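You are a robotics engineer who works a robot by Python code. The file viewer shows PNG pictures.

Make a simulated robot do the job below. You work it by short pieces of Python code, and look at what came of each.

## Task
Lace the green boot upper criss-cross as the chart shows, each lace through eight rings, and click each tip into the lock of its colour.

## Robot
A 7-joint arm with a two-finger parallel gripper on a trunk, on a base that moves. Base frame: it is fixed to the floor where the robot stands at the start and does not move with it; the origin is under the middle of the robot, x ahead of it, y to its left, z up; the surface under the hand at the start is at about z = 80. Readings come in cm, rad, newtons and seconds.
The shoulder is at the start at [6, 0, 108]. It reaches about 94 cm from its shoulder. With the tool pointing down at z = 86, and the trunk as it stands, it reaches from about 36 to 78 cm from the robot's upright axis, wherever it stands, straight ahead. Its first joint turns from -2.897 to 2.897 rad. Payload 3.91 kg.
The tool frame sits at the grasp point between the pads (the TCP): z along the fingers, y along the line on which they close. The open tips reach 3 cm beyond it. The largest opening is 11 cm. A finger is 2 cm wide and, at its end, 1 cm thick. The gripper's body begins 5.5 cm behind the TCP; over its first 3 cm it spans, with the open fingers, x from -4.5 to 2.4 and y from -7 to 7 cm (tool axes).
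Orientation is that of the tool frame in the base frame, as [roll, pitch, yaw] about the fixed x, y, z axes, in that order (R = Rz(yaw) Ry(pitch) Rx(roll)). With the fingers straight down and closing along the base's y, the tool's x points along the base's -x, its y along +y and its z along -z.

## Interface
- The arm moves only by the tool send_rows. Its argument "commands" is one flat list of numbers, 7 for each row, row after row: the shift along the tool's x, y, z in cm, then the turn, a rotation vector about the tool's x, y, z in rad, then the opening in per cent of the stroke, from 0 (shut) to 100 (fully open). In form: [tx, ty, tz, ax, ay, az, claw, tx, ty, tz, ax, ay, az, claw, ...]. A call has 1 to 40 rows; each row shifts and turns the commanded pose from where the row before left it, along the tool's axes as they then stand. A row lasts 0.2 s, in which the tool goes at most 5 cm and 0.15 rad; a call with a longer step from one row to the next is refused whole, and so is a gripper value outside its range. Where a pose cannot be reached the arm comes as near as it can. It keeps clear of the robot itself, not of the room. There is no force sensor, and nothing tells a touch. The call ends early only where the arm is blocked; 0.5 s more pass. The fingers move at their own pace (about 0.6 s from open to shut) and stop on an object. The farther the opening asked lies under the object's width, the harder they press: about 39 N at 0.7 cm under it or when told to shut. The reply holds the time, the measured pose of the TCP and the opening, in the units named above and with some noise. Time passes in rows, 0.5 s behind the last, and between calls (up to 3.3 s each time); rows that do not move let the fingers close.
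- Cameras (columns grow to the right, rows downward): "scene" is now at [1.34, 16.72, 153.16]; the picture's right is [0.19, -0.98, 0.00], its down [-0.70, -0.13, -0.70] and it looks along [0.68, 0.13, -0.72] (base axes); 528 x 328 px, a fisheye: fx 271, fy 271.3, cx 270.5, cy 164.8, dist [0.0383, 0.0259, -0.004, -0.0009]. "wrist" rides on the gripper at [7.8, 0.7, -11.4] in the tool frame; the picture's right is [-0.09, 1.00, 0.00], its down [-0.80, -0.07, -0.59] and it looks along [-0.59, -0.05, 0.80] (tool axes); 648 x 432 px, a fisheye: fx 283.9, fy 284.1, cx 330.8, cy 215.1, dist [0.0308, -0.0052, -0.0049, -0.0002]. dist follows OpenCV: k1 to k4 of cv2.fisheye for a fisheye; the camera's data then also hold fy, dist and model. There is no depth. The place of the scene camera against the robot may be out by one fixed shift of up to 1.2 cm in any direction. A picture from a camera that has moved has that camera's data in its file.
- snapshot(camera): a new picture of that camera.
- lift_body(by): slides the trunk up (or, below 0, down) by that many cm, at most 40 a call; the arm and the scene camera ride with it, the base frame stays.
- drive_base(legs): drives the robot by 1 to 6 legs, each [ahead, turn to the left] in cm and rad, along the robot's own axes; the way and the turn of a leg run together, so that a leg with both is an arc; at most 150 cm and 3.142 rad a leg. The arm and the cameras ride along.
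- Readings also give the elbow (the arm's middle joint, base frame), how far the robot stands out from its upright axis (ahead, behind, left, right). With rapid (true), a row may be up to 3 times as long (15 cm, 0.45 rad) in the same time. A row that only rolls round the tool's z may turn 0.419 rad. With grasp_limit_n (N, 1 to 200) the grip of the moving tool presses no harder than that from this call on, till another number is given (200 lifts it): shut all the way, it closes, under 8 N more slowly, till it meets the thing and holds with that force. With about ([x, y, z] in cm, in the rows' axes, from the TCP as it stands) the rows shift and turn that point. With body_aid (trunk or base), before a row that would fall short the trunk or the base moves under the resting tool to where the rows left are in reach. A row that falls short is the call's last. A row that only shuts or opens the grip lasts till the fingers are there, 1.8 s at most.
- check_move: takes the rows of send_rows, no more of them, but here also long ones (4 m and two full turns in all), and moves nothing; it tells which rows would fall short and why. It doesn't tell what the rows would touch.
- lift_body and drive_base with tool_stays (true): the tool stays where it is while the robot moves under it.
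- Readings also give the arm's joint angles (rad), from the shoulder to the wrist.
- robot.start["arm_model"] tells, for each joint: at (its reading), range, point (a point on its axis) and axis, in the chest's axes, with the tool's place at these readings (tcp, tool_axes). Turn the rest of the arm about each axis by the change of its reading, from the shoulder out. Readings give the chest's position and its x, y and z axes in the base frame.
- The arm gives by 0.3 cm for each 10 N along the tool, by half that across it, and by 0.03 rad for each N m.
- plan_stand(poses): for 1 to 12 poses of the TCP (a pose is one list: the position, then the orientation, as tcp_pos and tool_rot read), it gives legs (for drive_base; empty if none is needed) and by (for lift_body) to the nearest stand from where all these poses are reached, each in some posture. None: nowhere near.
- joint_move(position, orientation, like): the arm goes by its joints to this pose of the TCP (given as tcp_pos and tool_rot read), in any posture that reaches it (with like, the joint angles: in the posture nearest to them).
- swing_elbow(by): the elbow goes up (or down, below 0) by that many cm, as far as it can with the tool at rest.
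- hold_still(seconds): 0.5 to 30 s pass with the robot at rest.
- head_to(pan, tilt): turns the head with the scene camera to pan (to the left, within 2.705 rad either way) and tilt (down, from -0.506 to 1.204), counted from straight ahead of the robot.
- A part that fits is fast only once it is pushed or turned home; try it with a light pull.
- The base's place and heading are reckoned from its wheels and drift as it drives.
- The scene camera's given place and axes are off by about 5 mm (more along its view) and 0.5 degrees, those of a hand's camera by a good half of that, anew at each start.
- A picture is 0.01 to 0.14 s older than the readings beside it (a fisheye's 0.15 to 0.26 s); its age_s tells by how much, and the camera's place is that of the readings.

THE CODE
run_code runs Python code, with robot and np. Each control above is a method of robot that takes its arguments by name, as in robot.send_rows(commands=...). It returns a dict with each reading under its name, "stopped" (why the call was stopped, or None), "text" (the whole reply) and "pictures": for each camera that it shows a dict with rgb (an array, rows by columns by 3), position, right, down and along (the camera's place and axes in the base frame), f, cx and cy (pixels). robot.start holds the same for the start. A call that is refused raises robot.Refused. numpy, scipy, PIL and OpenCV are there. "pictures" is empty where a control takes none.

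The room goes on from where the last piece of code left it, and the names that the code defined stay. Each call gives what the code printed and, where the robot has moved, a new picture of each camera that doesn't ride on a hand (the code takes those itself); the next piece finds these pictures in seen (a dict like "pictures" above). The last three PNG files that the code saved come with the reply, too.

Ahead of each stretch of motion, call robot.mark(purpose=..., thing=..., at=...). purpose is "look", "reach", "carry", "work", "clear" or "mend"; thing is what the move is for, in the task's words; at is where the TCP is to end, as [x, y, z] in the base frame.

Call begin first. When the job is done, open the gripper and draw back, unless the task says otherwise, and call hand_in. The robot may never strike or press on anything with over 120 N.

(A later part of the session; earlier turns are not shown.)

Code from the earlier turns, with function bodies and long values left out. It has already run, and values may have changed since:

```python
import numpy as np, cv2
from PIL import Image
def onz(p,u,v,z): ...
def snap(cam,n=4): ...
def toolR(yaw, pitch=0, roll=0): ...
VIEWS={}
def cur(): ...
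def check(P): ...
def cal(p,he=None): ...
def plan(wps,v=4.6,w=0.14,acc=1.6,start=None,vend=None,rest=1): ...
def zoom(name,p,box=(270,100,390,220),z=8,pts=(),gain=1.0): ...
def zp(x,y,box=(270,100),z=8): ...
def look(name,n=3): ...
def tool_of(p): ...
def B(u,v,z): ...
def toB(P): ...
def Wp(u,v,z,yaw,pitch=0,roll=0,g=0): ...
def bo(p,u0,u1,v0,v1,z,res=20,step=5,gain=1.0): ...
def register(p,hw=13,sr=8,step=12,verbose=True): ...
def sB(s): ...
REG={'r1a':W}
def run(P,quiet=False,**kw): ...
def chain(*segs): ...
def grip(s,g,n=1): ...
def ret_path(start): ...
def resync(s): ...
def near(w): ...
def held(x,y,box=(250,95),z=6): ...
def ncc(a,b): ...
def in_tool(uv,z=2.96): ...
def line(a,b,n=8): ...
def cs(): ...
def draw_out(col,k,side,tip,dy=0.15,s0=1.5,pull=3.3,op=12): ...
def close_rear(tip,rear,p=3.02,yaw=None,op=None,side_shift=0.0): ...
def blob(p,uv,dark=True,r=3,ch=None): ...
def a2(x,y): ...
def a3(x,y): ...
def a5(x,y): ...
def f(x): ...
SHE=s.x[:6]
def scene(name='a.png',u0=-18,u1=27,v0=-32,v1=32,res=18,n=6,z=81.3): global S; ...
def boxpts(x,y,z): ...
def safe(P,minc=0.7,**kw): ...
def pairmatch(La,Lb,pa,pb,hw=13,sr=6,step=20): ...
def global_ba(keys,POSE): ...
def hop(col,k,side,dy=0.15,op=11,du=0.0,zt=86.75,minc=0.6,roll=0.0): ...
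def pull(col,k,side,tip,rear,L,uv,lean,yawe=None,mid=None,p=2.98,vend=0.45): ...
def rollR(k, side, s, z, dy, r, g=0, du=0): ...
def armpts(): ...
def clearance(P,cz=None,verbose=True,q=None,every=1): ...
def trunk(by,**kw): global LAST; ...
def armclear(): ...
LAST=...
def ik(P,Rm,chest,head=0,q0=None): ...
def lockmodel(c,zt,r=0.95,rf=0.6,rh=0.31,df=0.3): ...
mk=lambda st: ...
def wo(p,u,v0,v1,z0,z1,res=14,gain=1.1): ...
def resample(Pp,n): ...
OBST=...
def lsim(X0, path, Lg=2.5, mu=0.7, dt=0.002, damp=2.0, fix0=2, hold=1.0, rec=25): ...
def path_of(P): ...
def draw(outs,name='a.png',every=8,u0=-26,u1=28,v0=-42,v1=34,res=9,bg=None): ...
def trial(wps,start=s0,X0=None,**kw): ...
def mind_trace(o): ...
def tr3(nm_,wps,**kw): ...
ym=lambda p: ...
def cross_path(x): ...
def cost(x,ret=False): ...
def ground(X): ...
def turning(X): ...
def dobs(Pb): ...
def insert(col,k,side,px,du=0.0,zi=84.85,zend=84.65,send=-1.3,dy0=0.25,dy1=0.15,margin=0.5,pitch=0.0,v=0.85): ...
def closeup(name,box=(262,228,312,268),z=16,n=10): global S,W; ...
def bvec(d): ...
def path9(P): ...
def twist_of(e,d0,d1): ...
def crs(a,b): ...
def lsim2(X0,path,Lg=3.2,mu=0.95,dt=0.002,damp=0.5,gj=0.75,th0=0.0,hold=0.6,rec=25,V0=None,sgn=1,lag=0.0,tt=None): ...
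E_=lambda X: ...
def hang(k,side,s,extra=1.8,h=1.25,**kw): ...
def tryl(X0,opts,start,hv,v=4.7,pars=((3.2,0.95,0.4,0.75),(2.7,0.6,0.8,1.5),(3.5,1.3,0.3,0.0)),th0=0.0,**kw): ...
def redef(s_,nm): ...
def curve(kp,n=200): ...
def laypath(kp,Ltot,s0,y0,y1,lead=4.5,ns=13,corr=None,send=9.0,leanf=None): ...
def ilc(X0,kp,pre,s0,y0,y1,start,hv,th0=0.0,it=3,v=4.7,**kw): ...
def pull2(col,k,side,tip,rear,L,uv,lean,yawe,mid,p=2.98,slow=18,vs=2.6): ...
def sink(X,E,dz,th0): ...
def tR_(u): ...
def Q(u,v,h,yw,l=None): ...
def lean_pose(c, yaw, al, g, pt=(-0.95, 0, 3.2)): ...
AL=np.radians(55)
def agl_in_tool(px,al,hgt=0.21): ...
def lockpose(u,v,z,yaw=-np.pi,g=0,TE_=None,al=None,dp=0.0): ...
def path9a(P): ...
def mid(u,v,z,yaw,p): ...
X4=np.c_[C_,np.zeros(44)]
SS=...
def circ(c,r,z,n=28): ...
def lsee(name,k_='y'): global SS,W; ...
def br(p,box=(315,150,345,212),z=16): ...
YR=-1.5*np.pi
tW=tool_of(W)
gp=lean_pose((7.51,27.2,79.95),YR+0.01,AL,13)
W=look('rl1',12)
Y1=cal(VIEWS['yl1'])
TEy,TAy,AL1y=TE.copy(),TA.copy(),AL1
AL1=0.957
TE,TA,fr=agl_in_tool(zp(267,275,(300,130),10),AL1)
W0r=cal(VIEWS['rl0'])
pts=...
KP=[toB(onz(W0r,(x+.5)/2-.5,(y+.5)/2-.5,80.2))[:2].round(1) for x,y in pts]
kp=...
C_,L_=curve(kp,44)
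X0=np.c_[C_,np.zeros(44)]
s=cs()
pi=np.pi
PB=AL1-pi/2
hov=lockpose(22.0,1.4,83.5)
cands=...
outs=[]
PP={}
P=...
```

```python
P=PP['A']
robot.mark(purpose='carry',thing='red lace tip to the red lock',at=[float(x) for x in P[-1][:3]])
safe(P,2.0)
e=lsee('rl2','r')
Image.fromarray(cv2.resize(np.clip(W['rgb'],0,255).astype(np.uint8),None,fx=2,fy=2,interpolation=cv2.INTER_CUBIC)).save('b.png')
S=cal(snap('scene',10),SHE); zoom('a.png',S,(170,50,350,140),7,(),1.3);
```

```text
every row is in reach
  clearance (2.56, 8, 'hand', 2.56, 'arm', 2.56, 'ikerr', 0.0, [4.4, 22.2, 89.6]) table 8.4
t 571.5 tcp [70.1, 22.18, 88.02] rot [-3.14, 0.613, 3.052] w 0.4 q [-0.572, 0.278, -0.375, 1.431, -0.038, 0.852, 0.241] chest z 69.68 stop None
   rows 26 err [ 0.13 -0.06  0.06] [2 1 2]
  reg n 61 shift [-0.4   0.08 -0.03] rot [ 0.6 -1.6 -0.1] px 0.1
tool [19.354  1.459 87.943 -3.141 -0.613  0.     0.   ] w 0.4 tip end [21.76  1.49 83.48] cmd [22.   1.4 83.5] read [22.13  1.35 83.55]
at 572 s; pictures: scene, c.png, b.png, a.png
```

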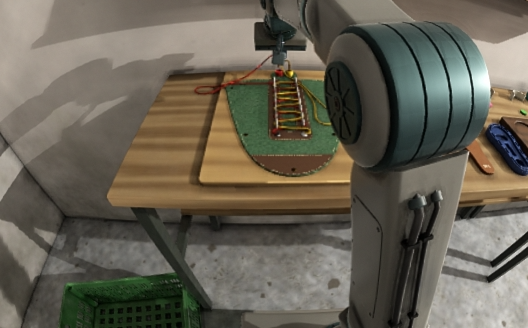

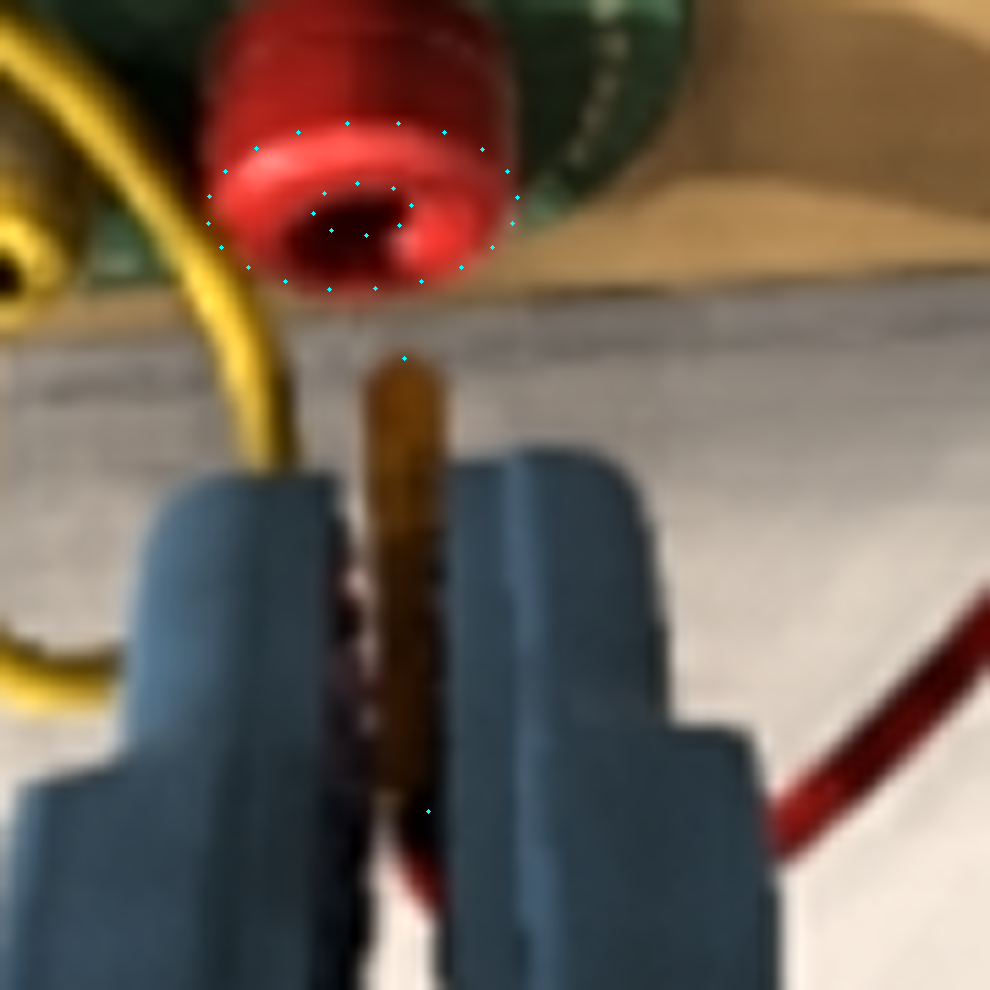

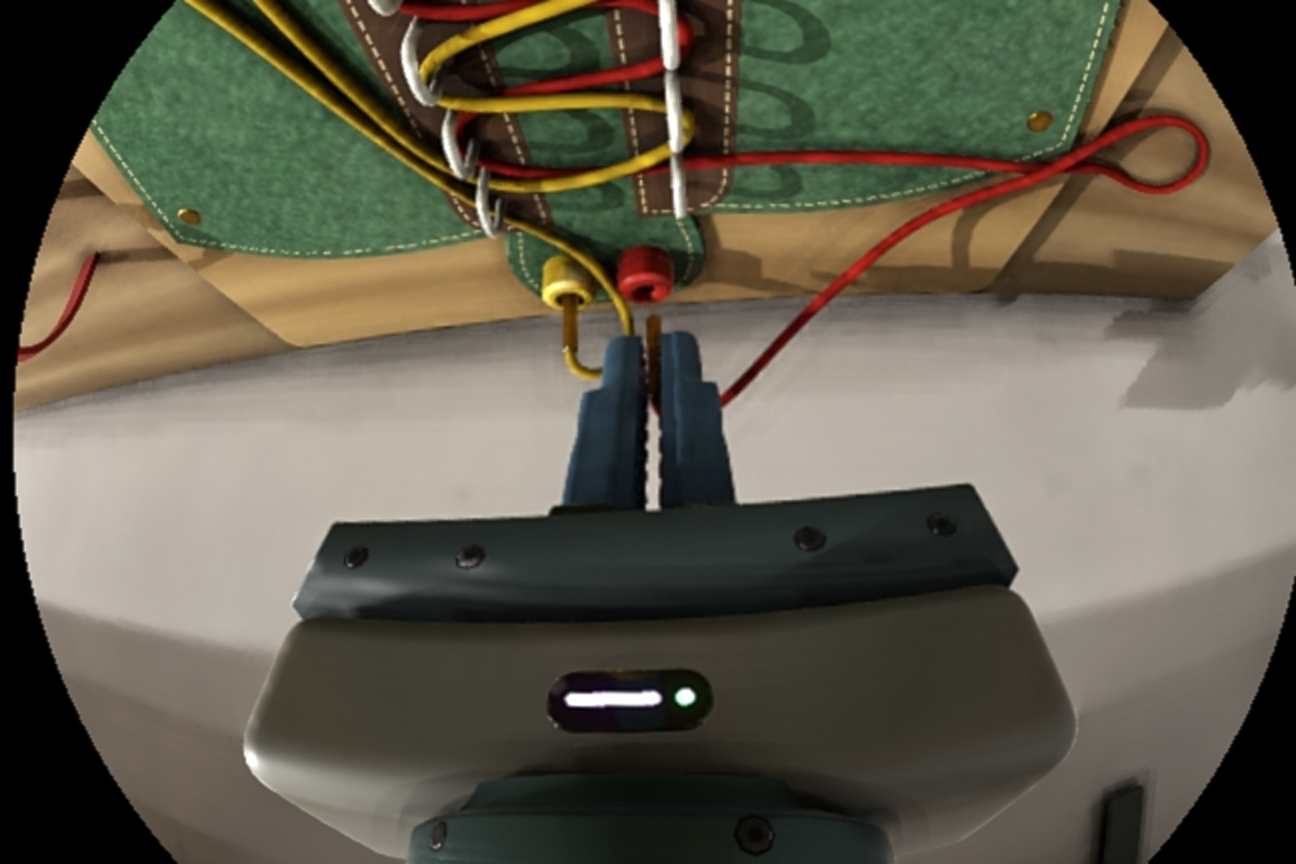

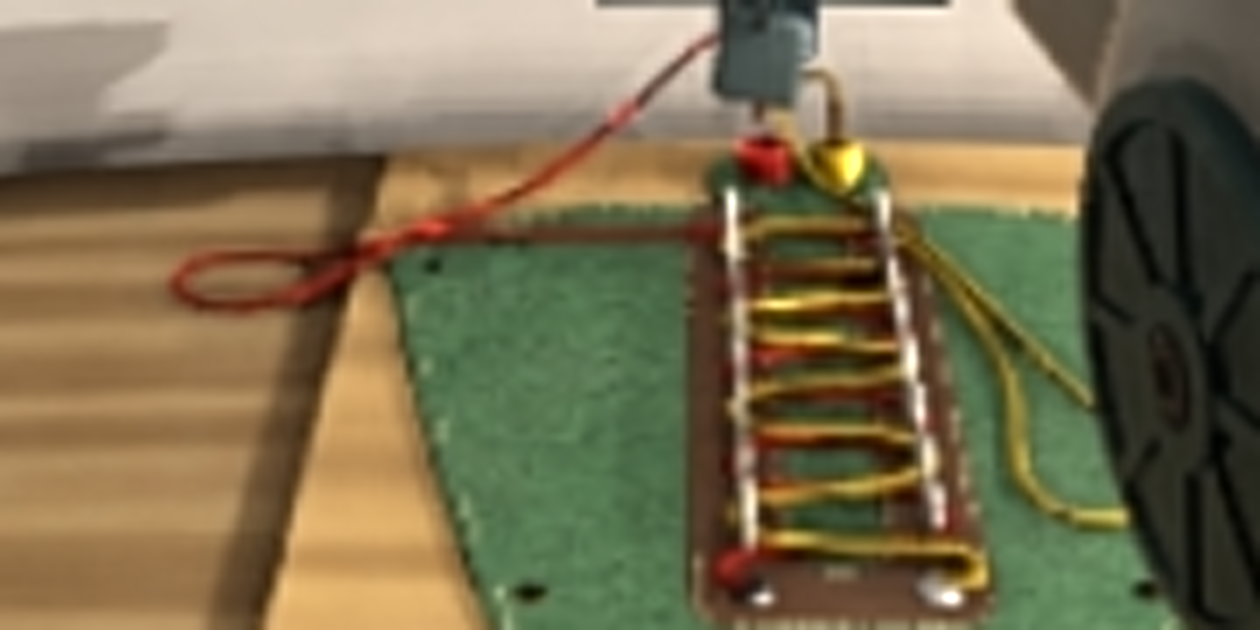

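```python
for k in ('yl2','yl3','yl4','yl5','yl6'):
    if k in REG:
        t=tool_of(REG[k]); print(k,toB(t[:3]+toolR(*t[3:6])@TEy).round(2))
resync(SS); s=cs()
m0=lockpose(22.08,1.29,83.0); m1=lockpose(22.11,1.265,82.4)
robot.mark(purpose='carry',thing='red lace tip into the red lock',at=[float(x) for x in m1[:3]])
run(plan([m0,m1],start=s,v=0.6,acc=0.4,rest=1))
e=lsee('rl3','r')
```

```text
yl3 [22.04 -1.32 82.31]
yl4 [22.06 -1.32 81.44]
yl5 [22.06 -1.32 81.42]
yl6 [22.65 -1.45 81.88]
t 572.4 tcp [70.53, 21.85, 86.91] rot [-3.14, 0.613, 3.051] w 0.4 q [-0.564, 0.288, -0.374, 1.447, -0.031, 0.826, 0.234] chest z 69.68 stop None
   rows 4 err [ 0.46 -0.25  0.05] [1 1 2]
  reg n 64 shift [-0.3   0.15  0.07] rot [ 0.3 -2.   1.3] px 0.1
tool [19.701  1.179 87.036 -3.142 -0.613  0.001  0.   ] w 0.4 tip end [22.11  1.2  82.57] cmd [22.11  1.26 82.4 ] read [22.59  1.06 82.44]
at 572 s; pictures: scene, c.png
```

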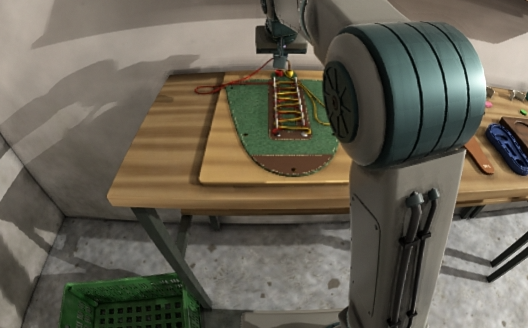

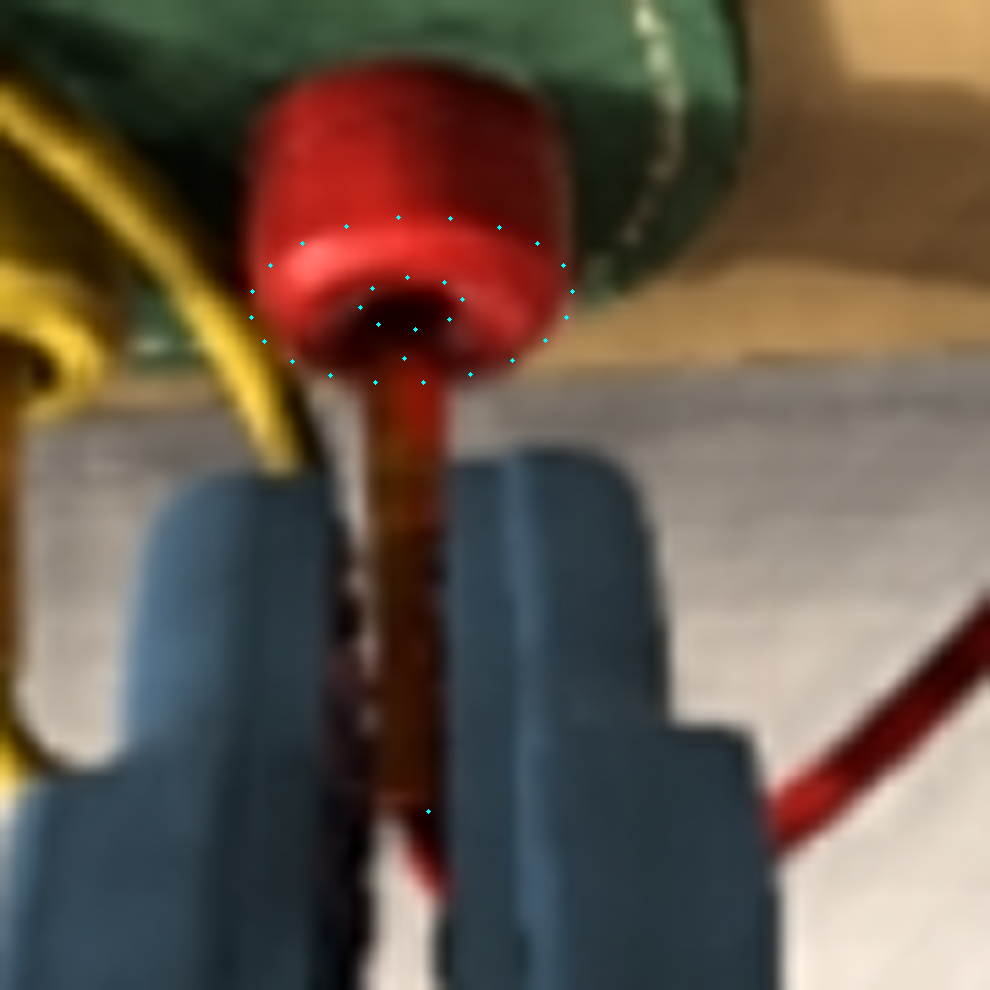

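```python
s=cs()
m2=lockpose(22.09,1.29,81.9); m3=lockpose(22.09,1.29,80.72)
robot.mark(purpose='work',thing='click the red lace tip into the red lock',at=[float(x) for x in m3[:3]])
run(plan([m2,m3],start=s,v=0.35,acc=0.3,rest=1))
e=lsee('rl4','r')
Y5=REG['yl5']
Image.fromarray(np.hstack([zoom(None,W,(300,130,365,215),10,[],1.4),zoom(None,Y5,(300,130,365,215),10,[],1.4)])).save('a.png')
```

```text
t 573.9 tcp [70.32, 22.06, 86.03] rot [3.136, 0.635, 3.048] w 0.4 q [-0.569, 0.279, -0.374, 1.496, -0.04, 0.764, 0.244] chest z 69.7 stop None
   rows 7 err [ 0.27 -0.07  0.85] [ -2 -21  -6]
  reg n 69 shift [-0.33  0.14  0.1 ] rot [ 1.1 -2.   0.4] px 0.13
tool [19.629  1.261 85.925 -3.143 -0.635 -0.006  0.   ] w 0.4 tip end [22.13  1.32 81.51] cmd [22.09  1.29 80.72] read [22.46  1.27 81.62]
at 574 s; pictures: scene, c.png, a.png
```

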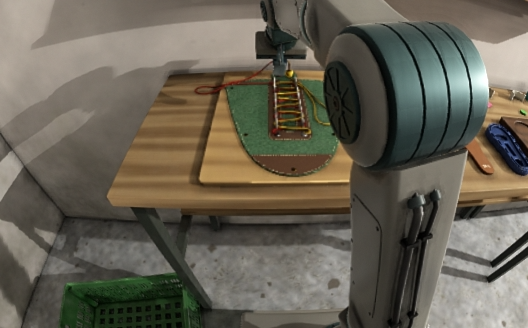

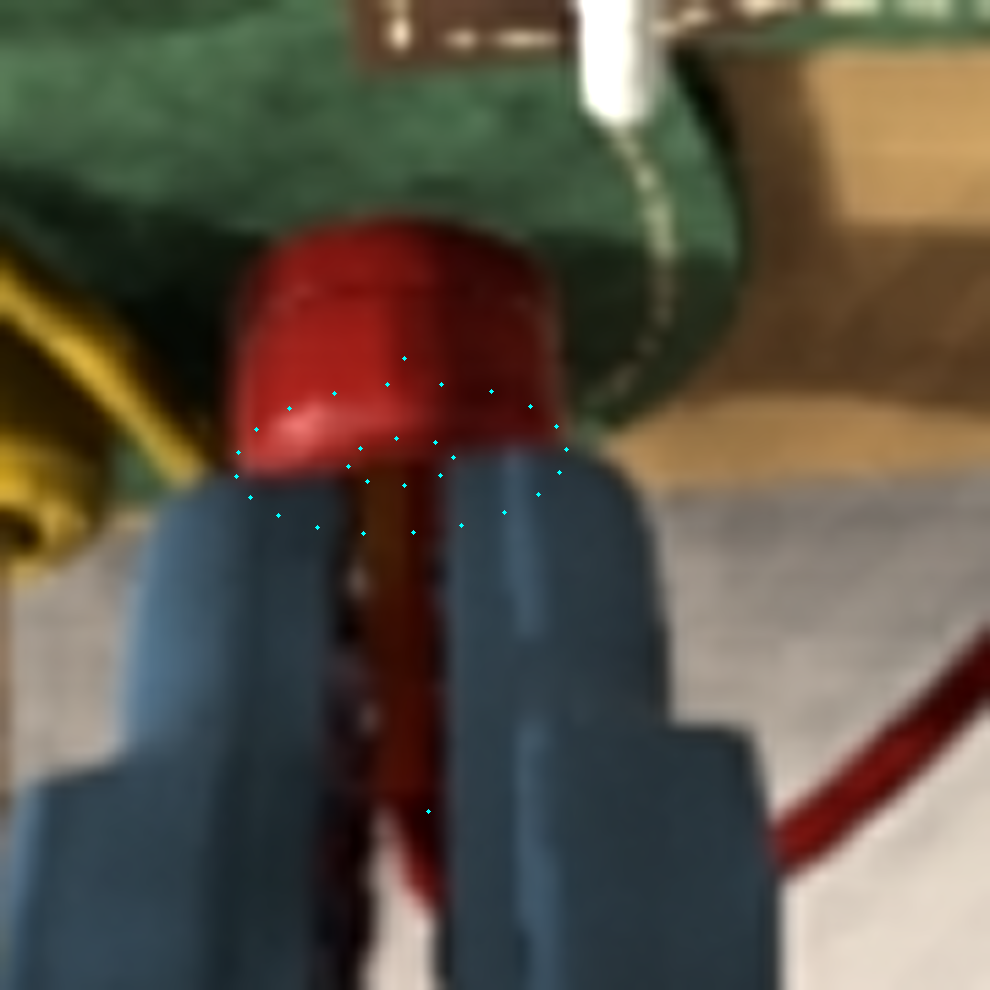

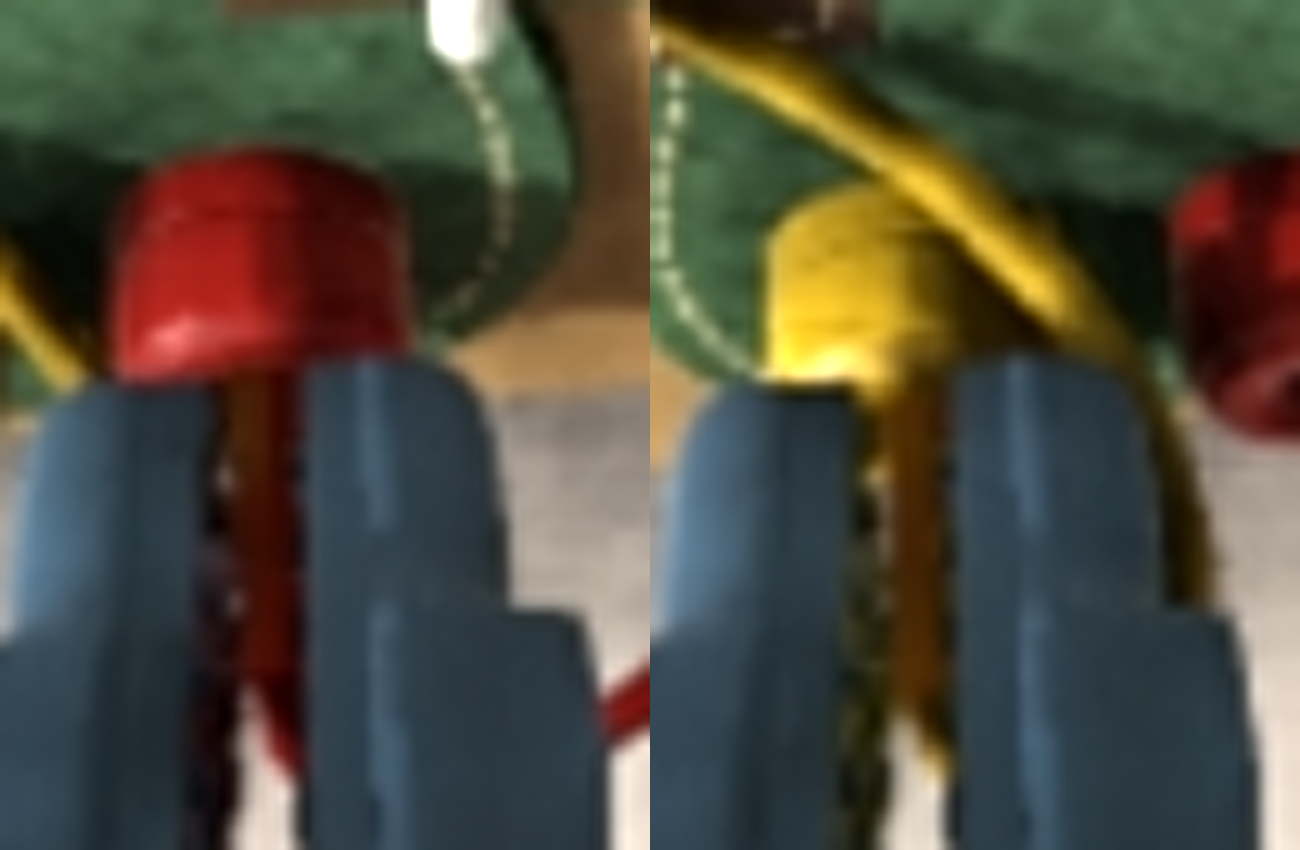

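```python
s=cs(); Wpush=W
m4=lockpose(22.10,1.29,81.8)
robot.mark(purpose='work',thing='red lace tip in the red lock (light pull)',at=[float(x) for x in m4[:3]])
run(plan([m4],start=s,v=0.4,acc=0.3,rest=1))
e=lsee('rl5','r')
Image.fromarray(np.hstack([zoom(None,Wpush,(300,125,365,215),10,[],1.4),zoom(None,W,(300,125,365,215),10,[],1.4)])).save('a.png')
```

```text
t 575.0 tcp [70.37, 22.05, 85.95] rot [3.138, 0.609, 3.051] w 0.4 q [-0.559, 0.288, -0.368, 1.468, -0.026, 0.805, 0.232] chest z 69.66 stop None
   rows 5 err [ 0.31 -0.07 -0.31] [ 1  5 -4]
  reg n 66 shift [-0.32  0.18 -0.23] rot [-0.8 -1.8 -0.7] px 0.14
tool [19.732  1.267 85.943 -3.141 -0.61  -0.003  0.   ] w 0.4 tip end [22.12  1.31 81.47] cmd [22.1   1.29 81.8 ] read [22.39  1.27 81.48]
at 575 s; pictures: scene, c.png, a.png
```

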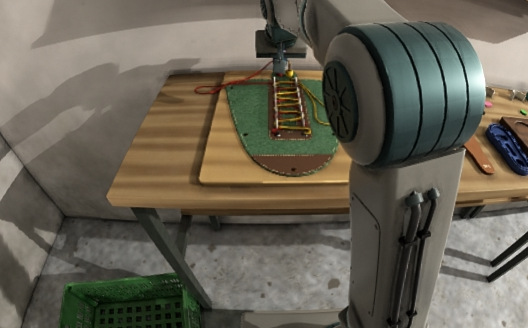

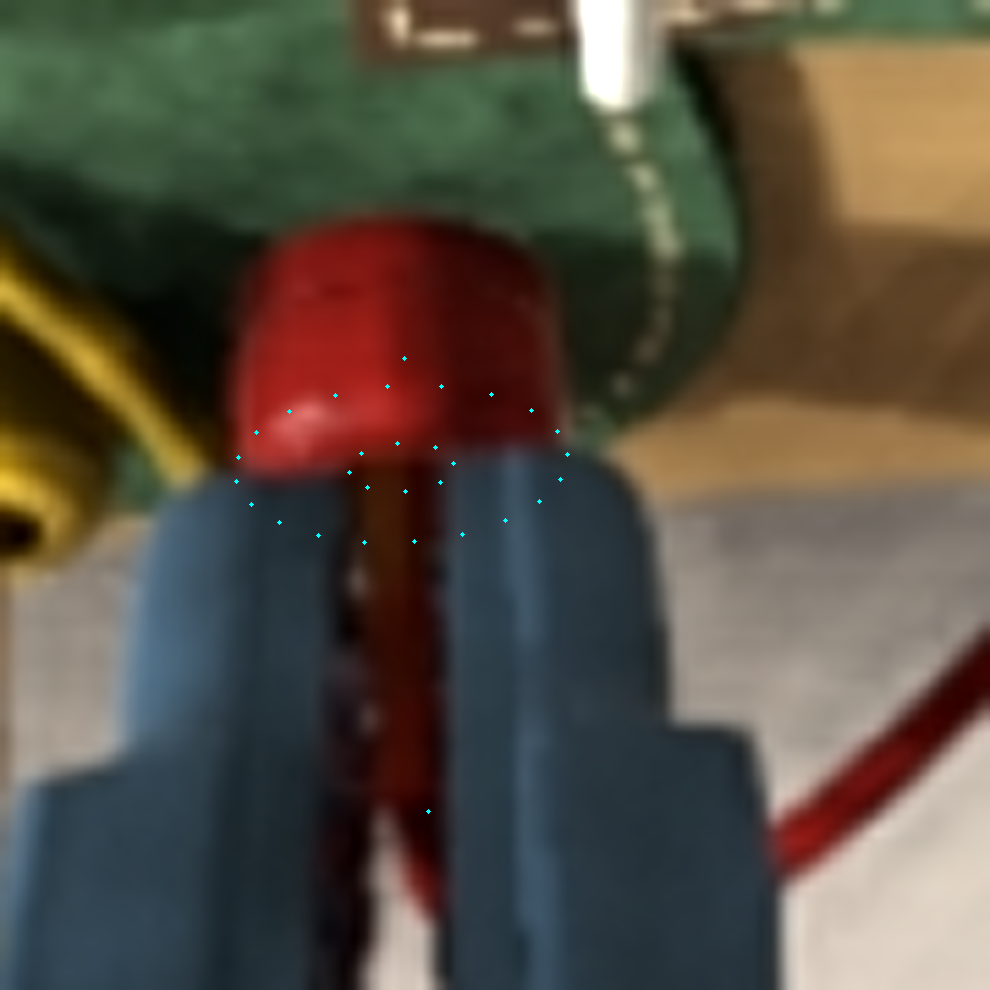

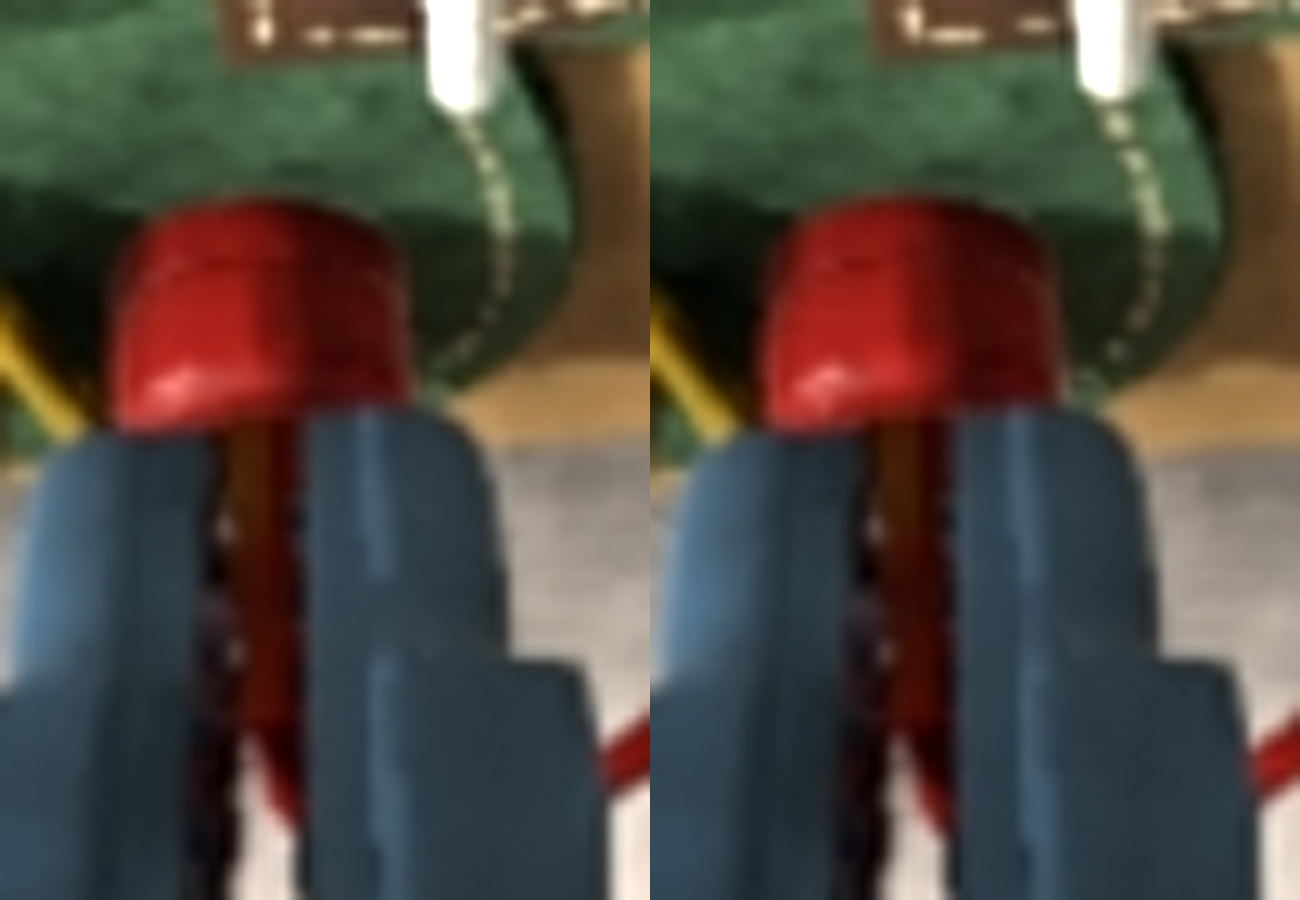

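```python
s=cs(); R=toolR(*s[3:6]); pi=np.pi
s_open=np.r_[s[:6],10]
w1=np.r_[s[:3]-4.0*R[:,2],s[3:6],11]
w2=np.r_[s[:3]-7.0*R[:,2]+(B(-0.8,0,0)-B(0,0,0)),s[3:6],20]
fin=Wp(2,0.5,97,-pi,-0.2,0,100)
P=chain(grip(s,10,2),plan([w1,w2,Wp(8.5,0.8,94.8,-pi,-0.45,0,65),fin],start=s_open,v=3.6,acc=0.9,vend=1.2))
robot.mark(purpose='clear',thing='red lace tip in the red lock',at=[float(x) for x in fin[:3]])
safe(P,2.0)
W=register(look('final',16)); print(sB(tool_of(W)),LAST['width'])
zoom('c.png',W,(230,0,440,250),5,[],1.2)
Image.fromarray(cv2.resize(np.clip(W['rgb'],0,255).astype(np.uint8),None,fx=2,fy=2,interpolation=cv2.INTER_CUBIC)).save('b.png')
S=cal(snap('scene',10),SHE); zoom('a.png',S,(170,40,360,190),6,(),1.3);
```

```text
every row is in reach
  clearance (4.75, 6, 'hand', 4.75, 'arm', 6.11, 'ikerr', 0.0, [15.6, 1.3, 91.4]) table 10.7
t 578.2 tcp [52.53, 22.67, 97.01] rot [3.136, 0.2, 3.054] w 11.0 q [-0.63, 0.038, -0.326, 1.367, -0.038, 1.545, 0.284] chest z 69.68 stop None
   rows 13 err [ 0.15 -0.32  0.01] [ 4  0 -6]
  reg n 166 shift [-0.05  0.16  0.07] rot [-3.9  0.9  0.5] px 0.14
[  2.192   0.354  96.872  -3.139  -0.203  -0.007 100.   ] 11.0
at 578 s; pictures: scene, c.png, b.png, a.png
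```

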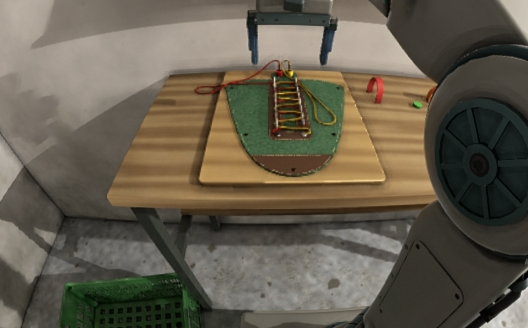

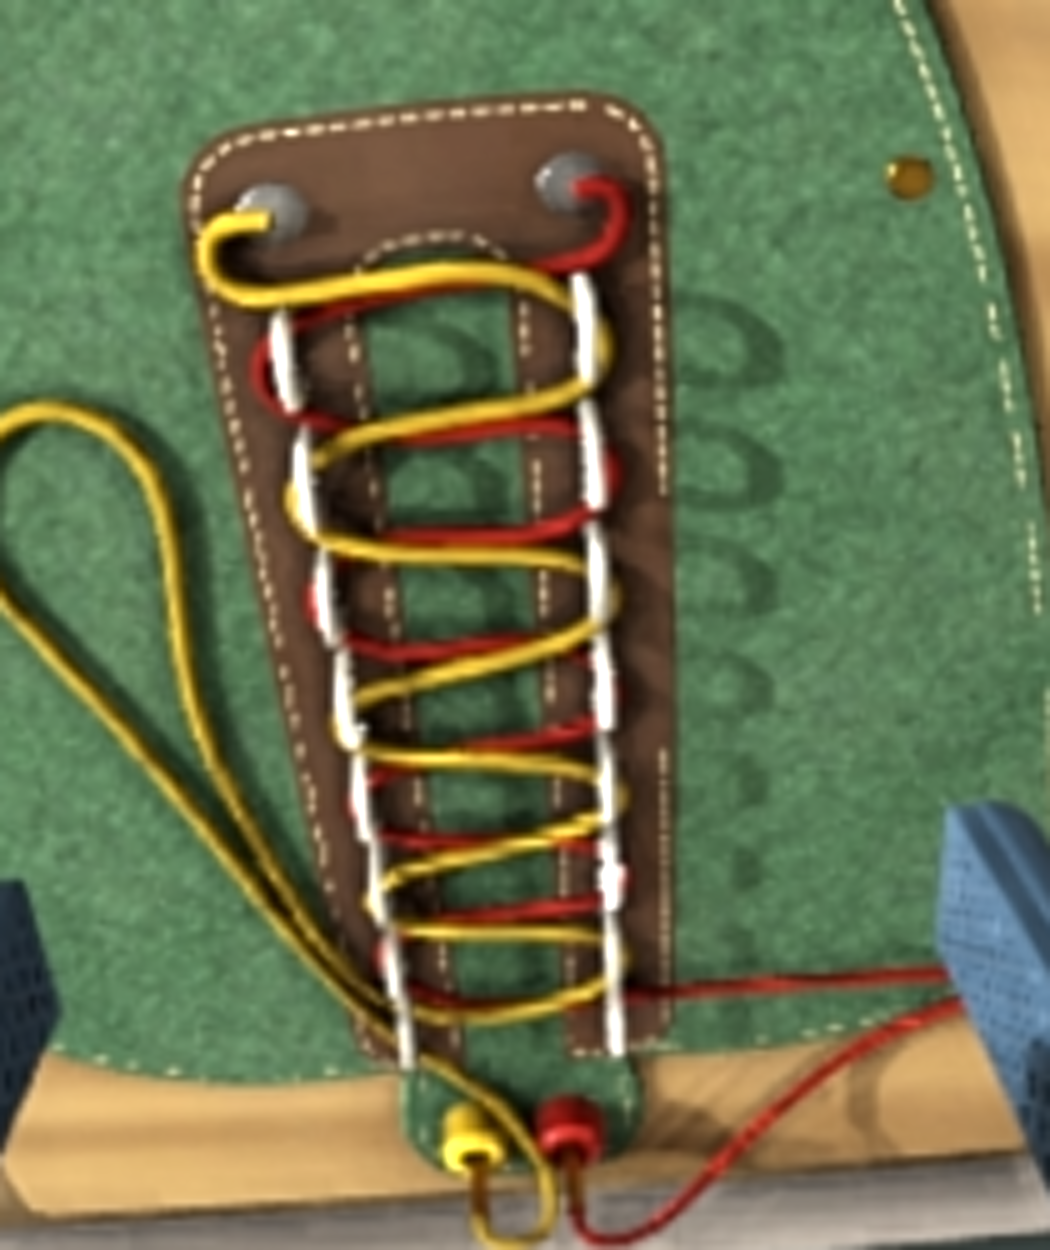

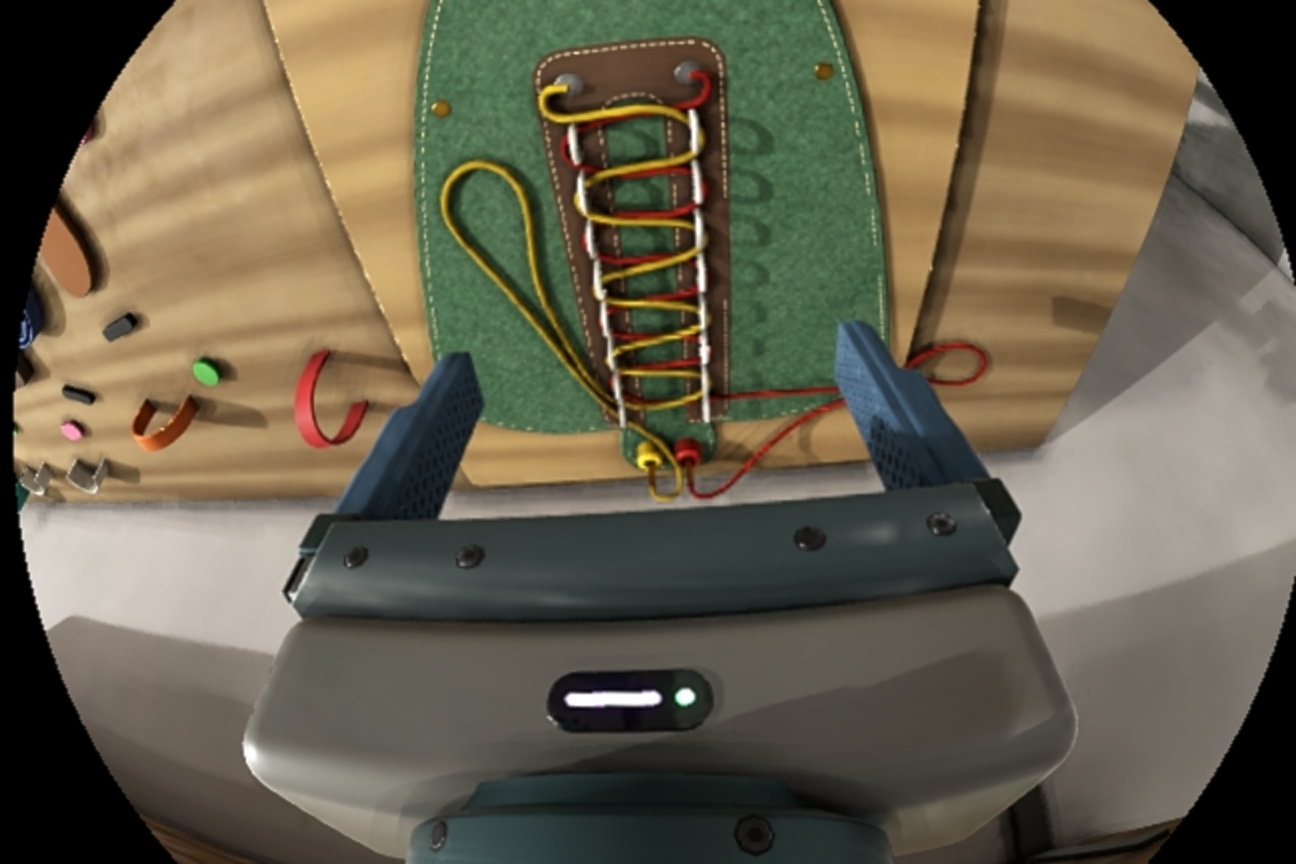

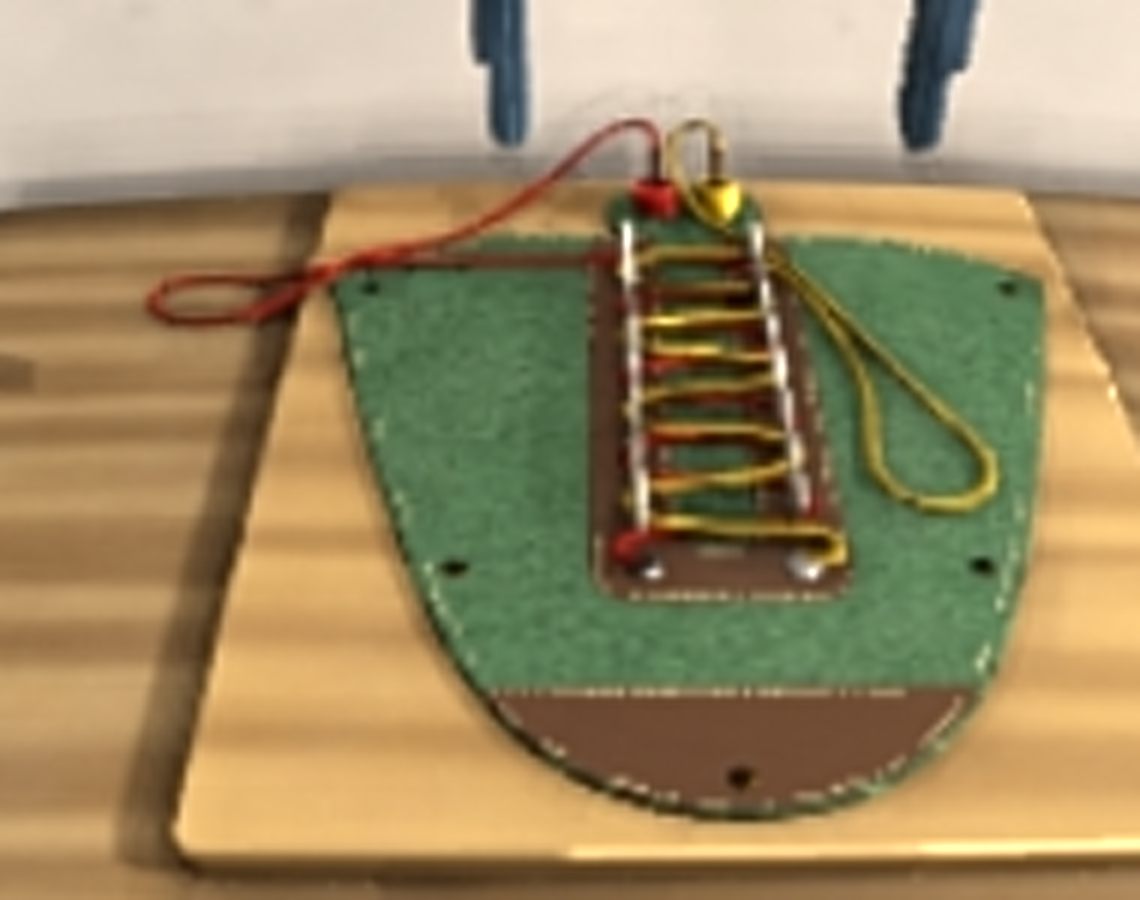

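```python
S0=robot.start['pictures']['scene']
Image.fromarray(cv2.resize(np.asarray(S0['rgb']).astype(np.uint8),None,fx=2.5,fy=2.5,interpolation=cv2.INTER_CUBIC)).save('a.png')
print(list(VIEWS)[:30])
Image.fromarray(np.hstack([bo(W,-6,26,-14,14,81.7,26,5,1.2)])).save('c.png')
a=bo(cal(S0,SHE),-18,27,-62,34,80.3,11,5,1.1); b=bo(W,-18,27,-62,34,80.3,11,5,1.1)
Image.fromarray(np.vstack([a,b])).save('b.png')
```

```text
['w2', 'w3', 'w4', 'w4b', 'w4c', 'w5', 'w6', 'w7', 'r1a', 'r1b', 'r1c', 'r1d', 'r1e', 'r2a', 'red2b', 'red2c', 'red2d', 'red2e', 'red2f', 'red2g', 'x', 'red3a', 'fix1', 'fix2', 'fix3', 'red3p', 'red3a2', 'red3b', 'red3c', 'red3d']
at 578 s; pictures: a.png, c.png, b.png
```

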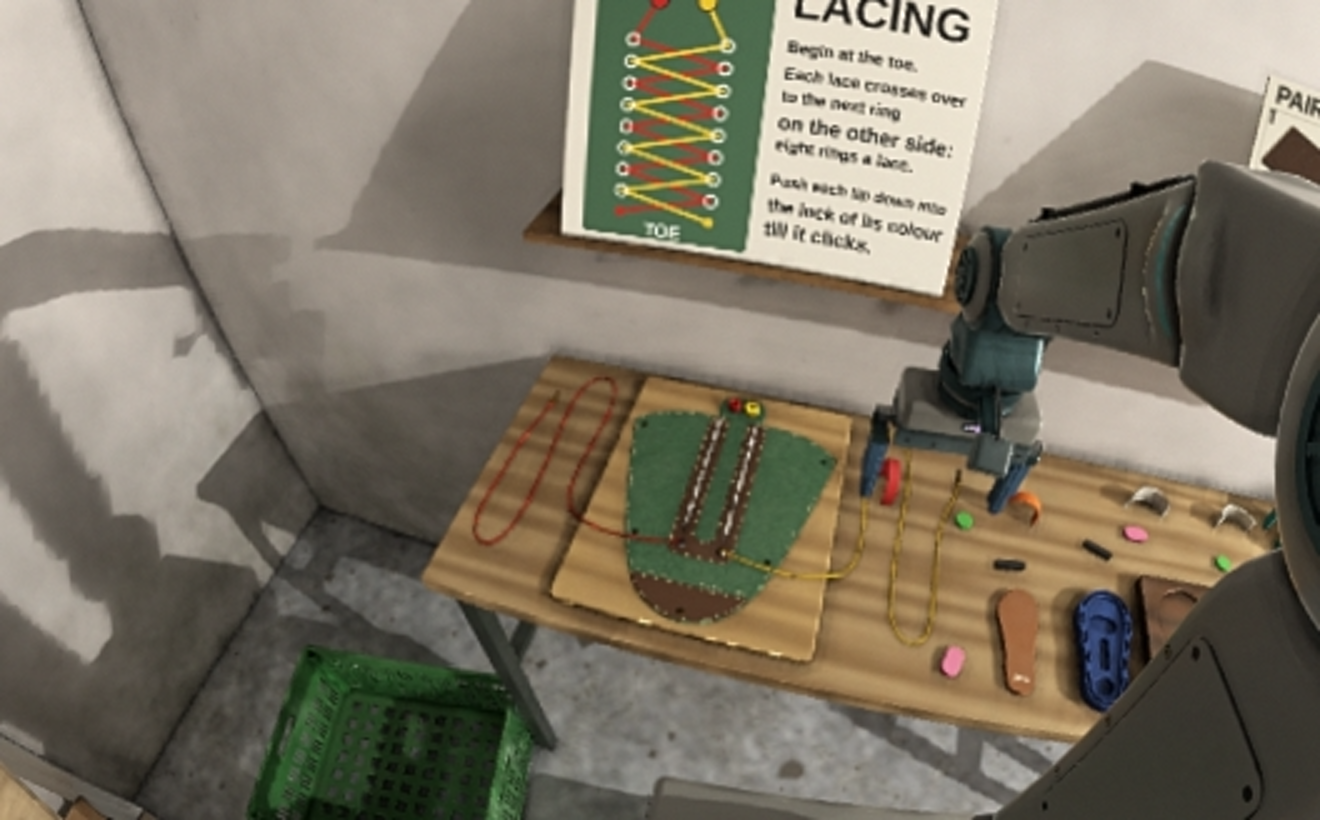

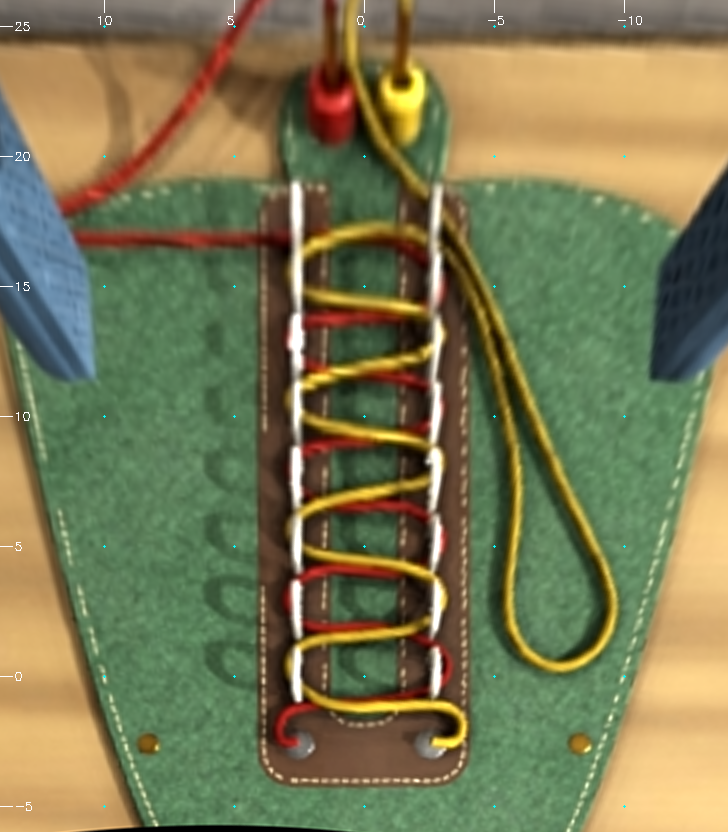

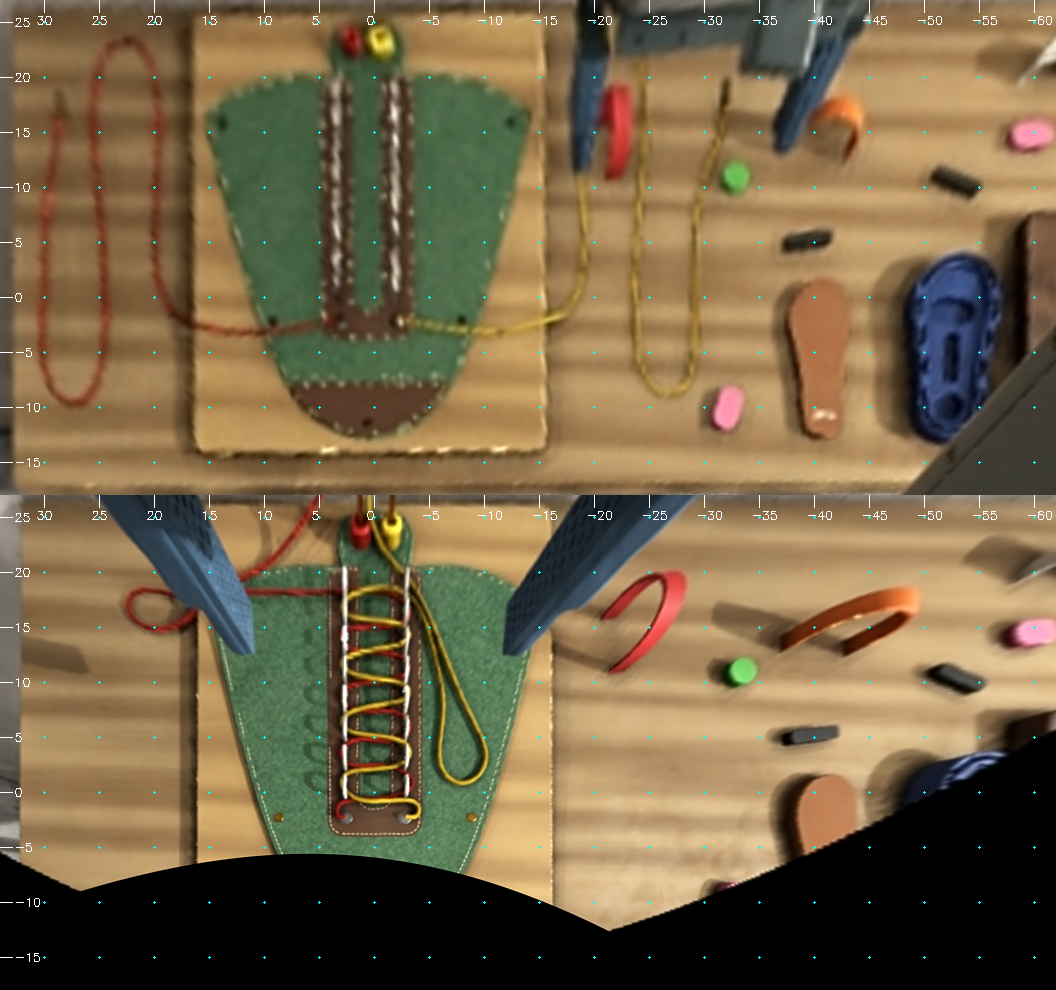

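Request:
hand_in()

```text
Handed in.
```

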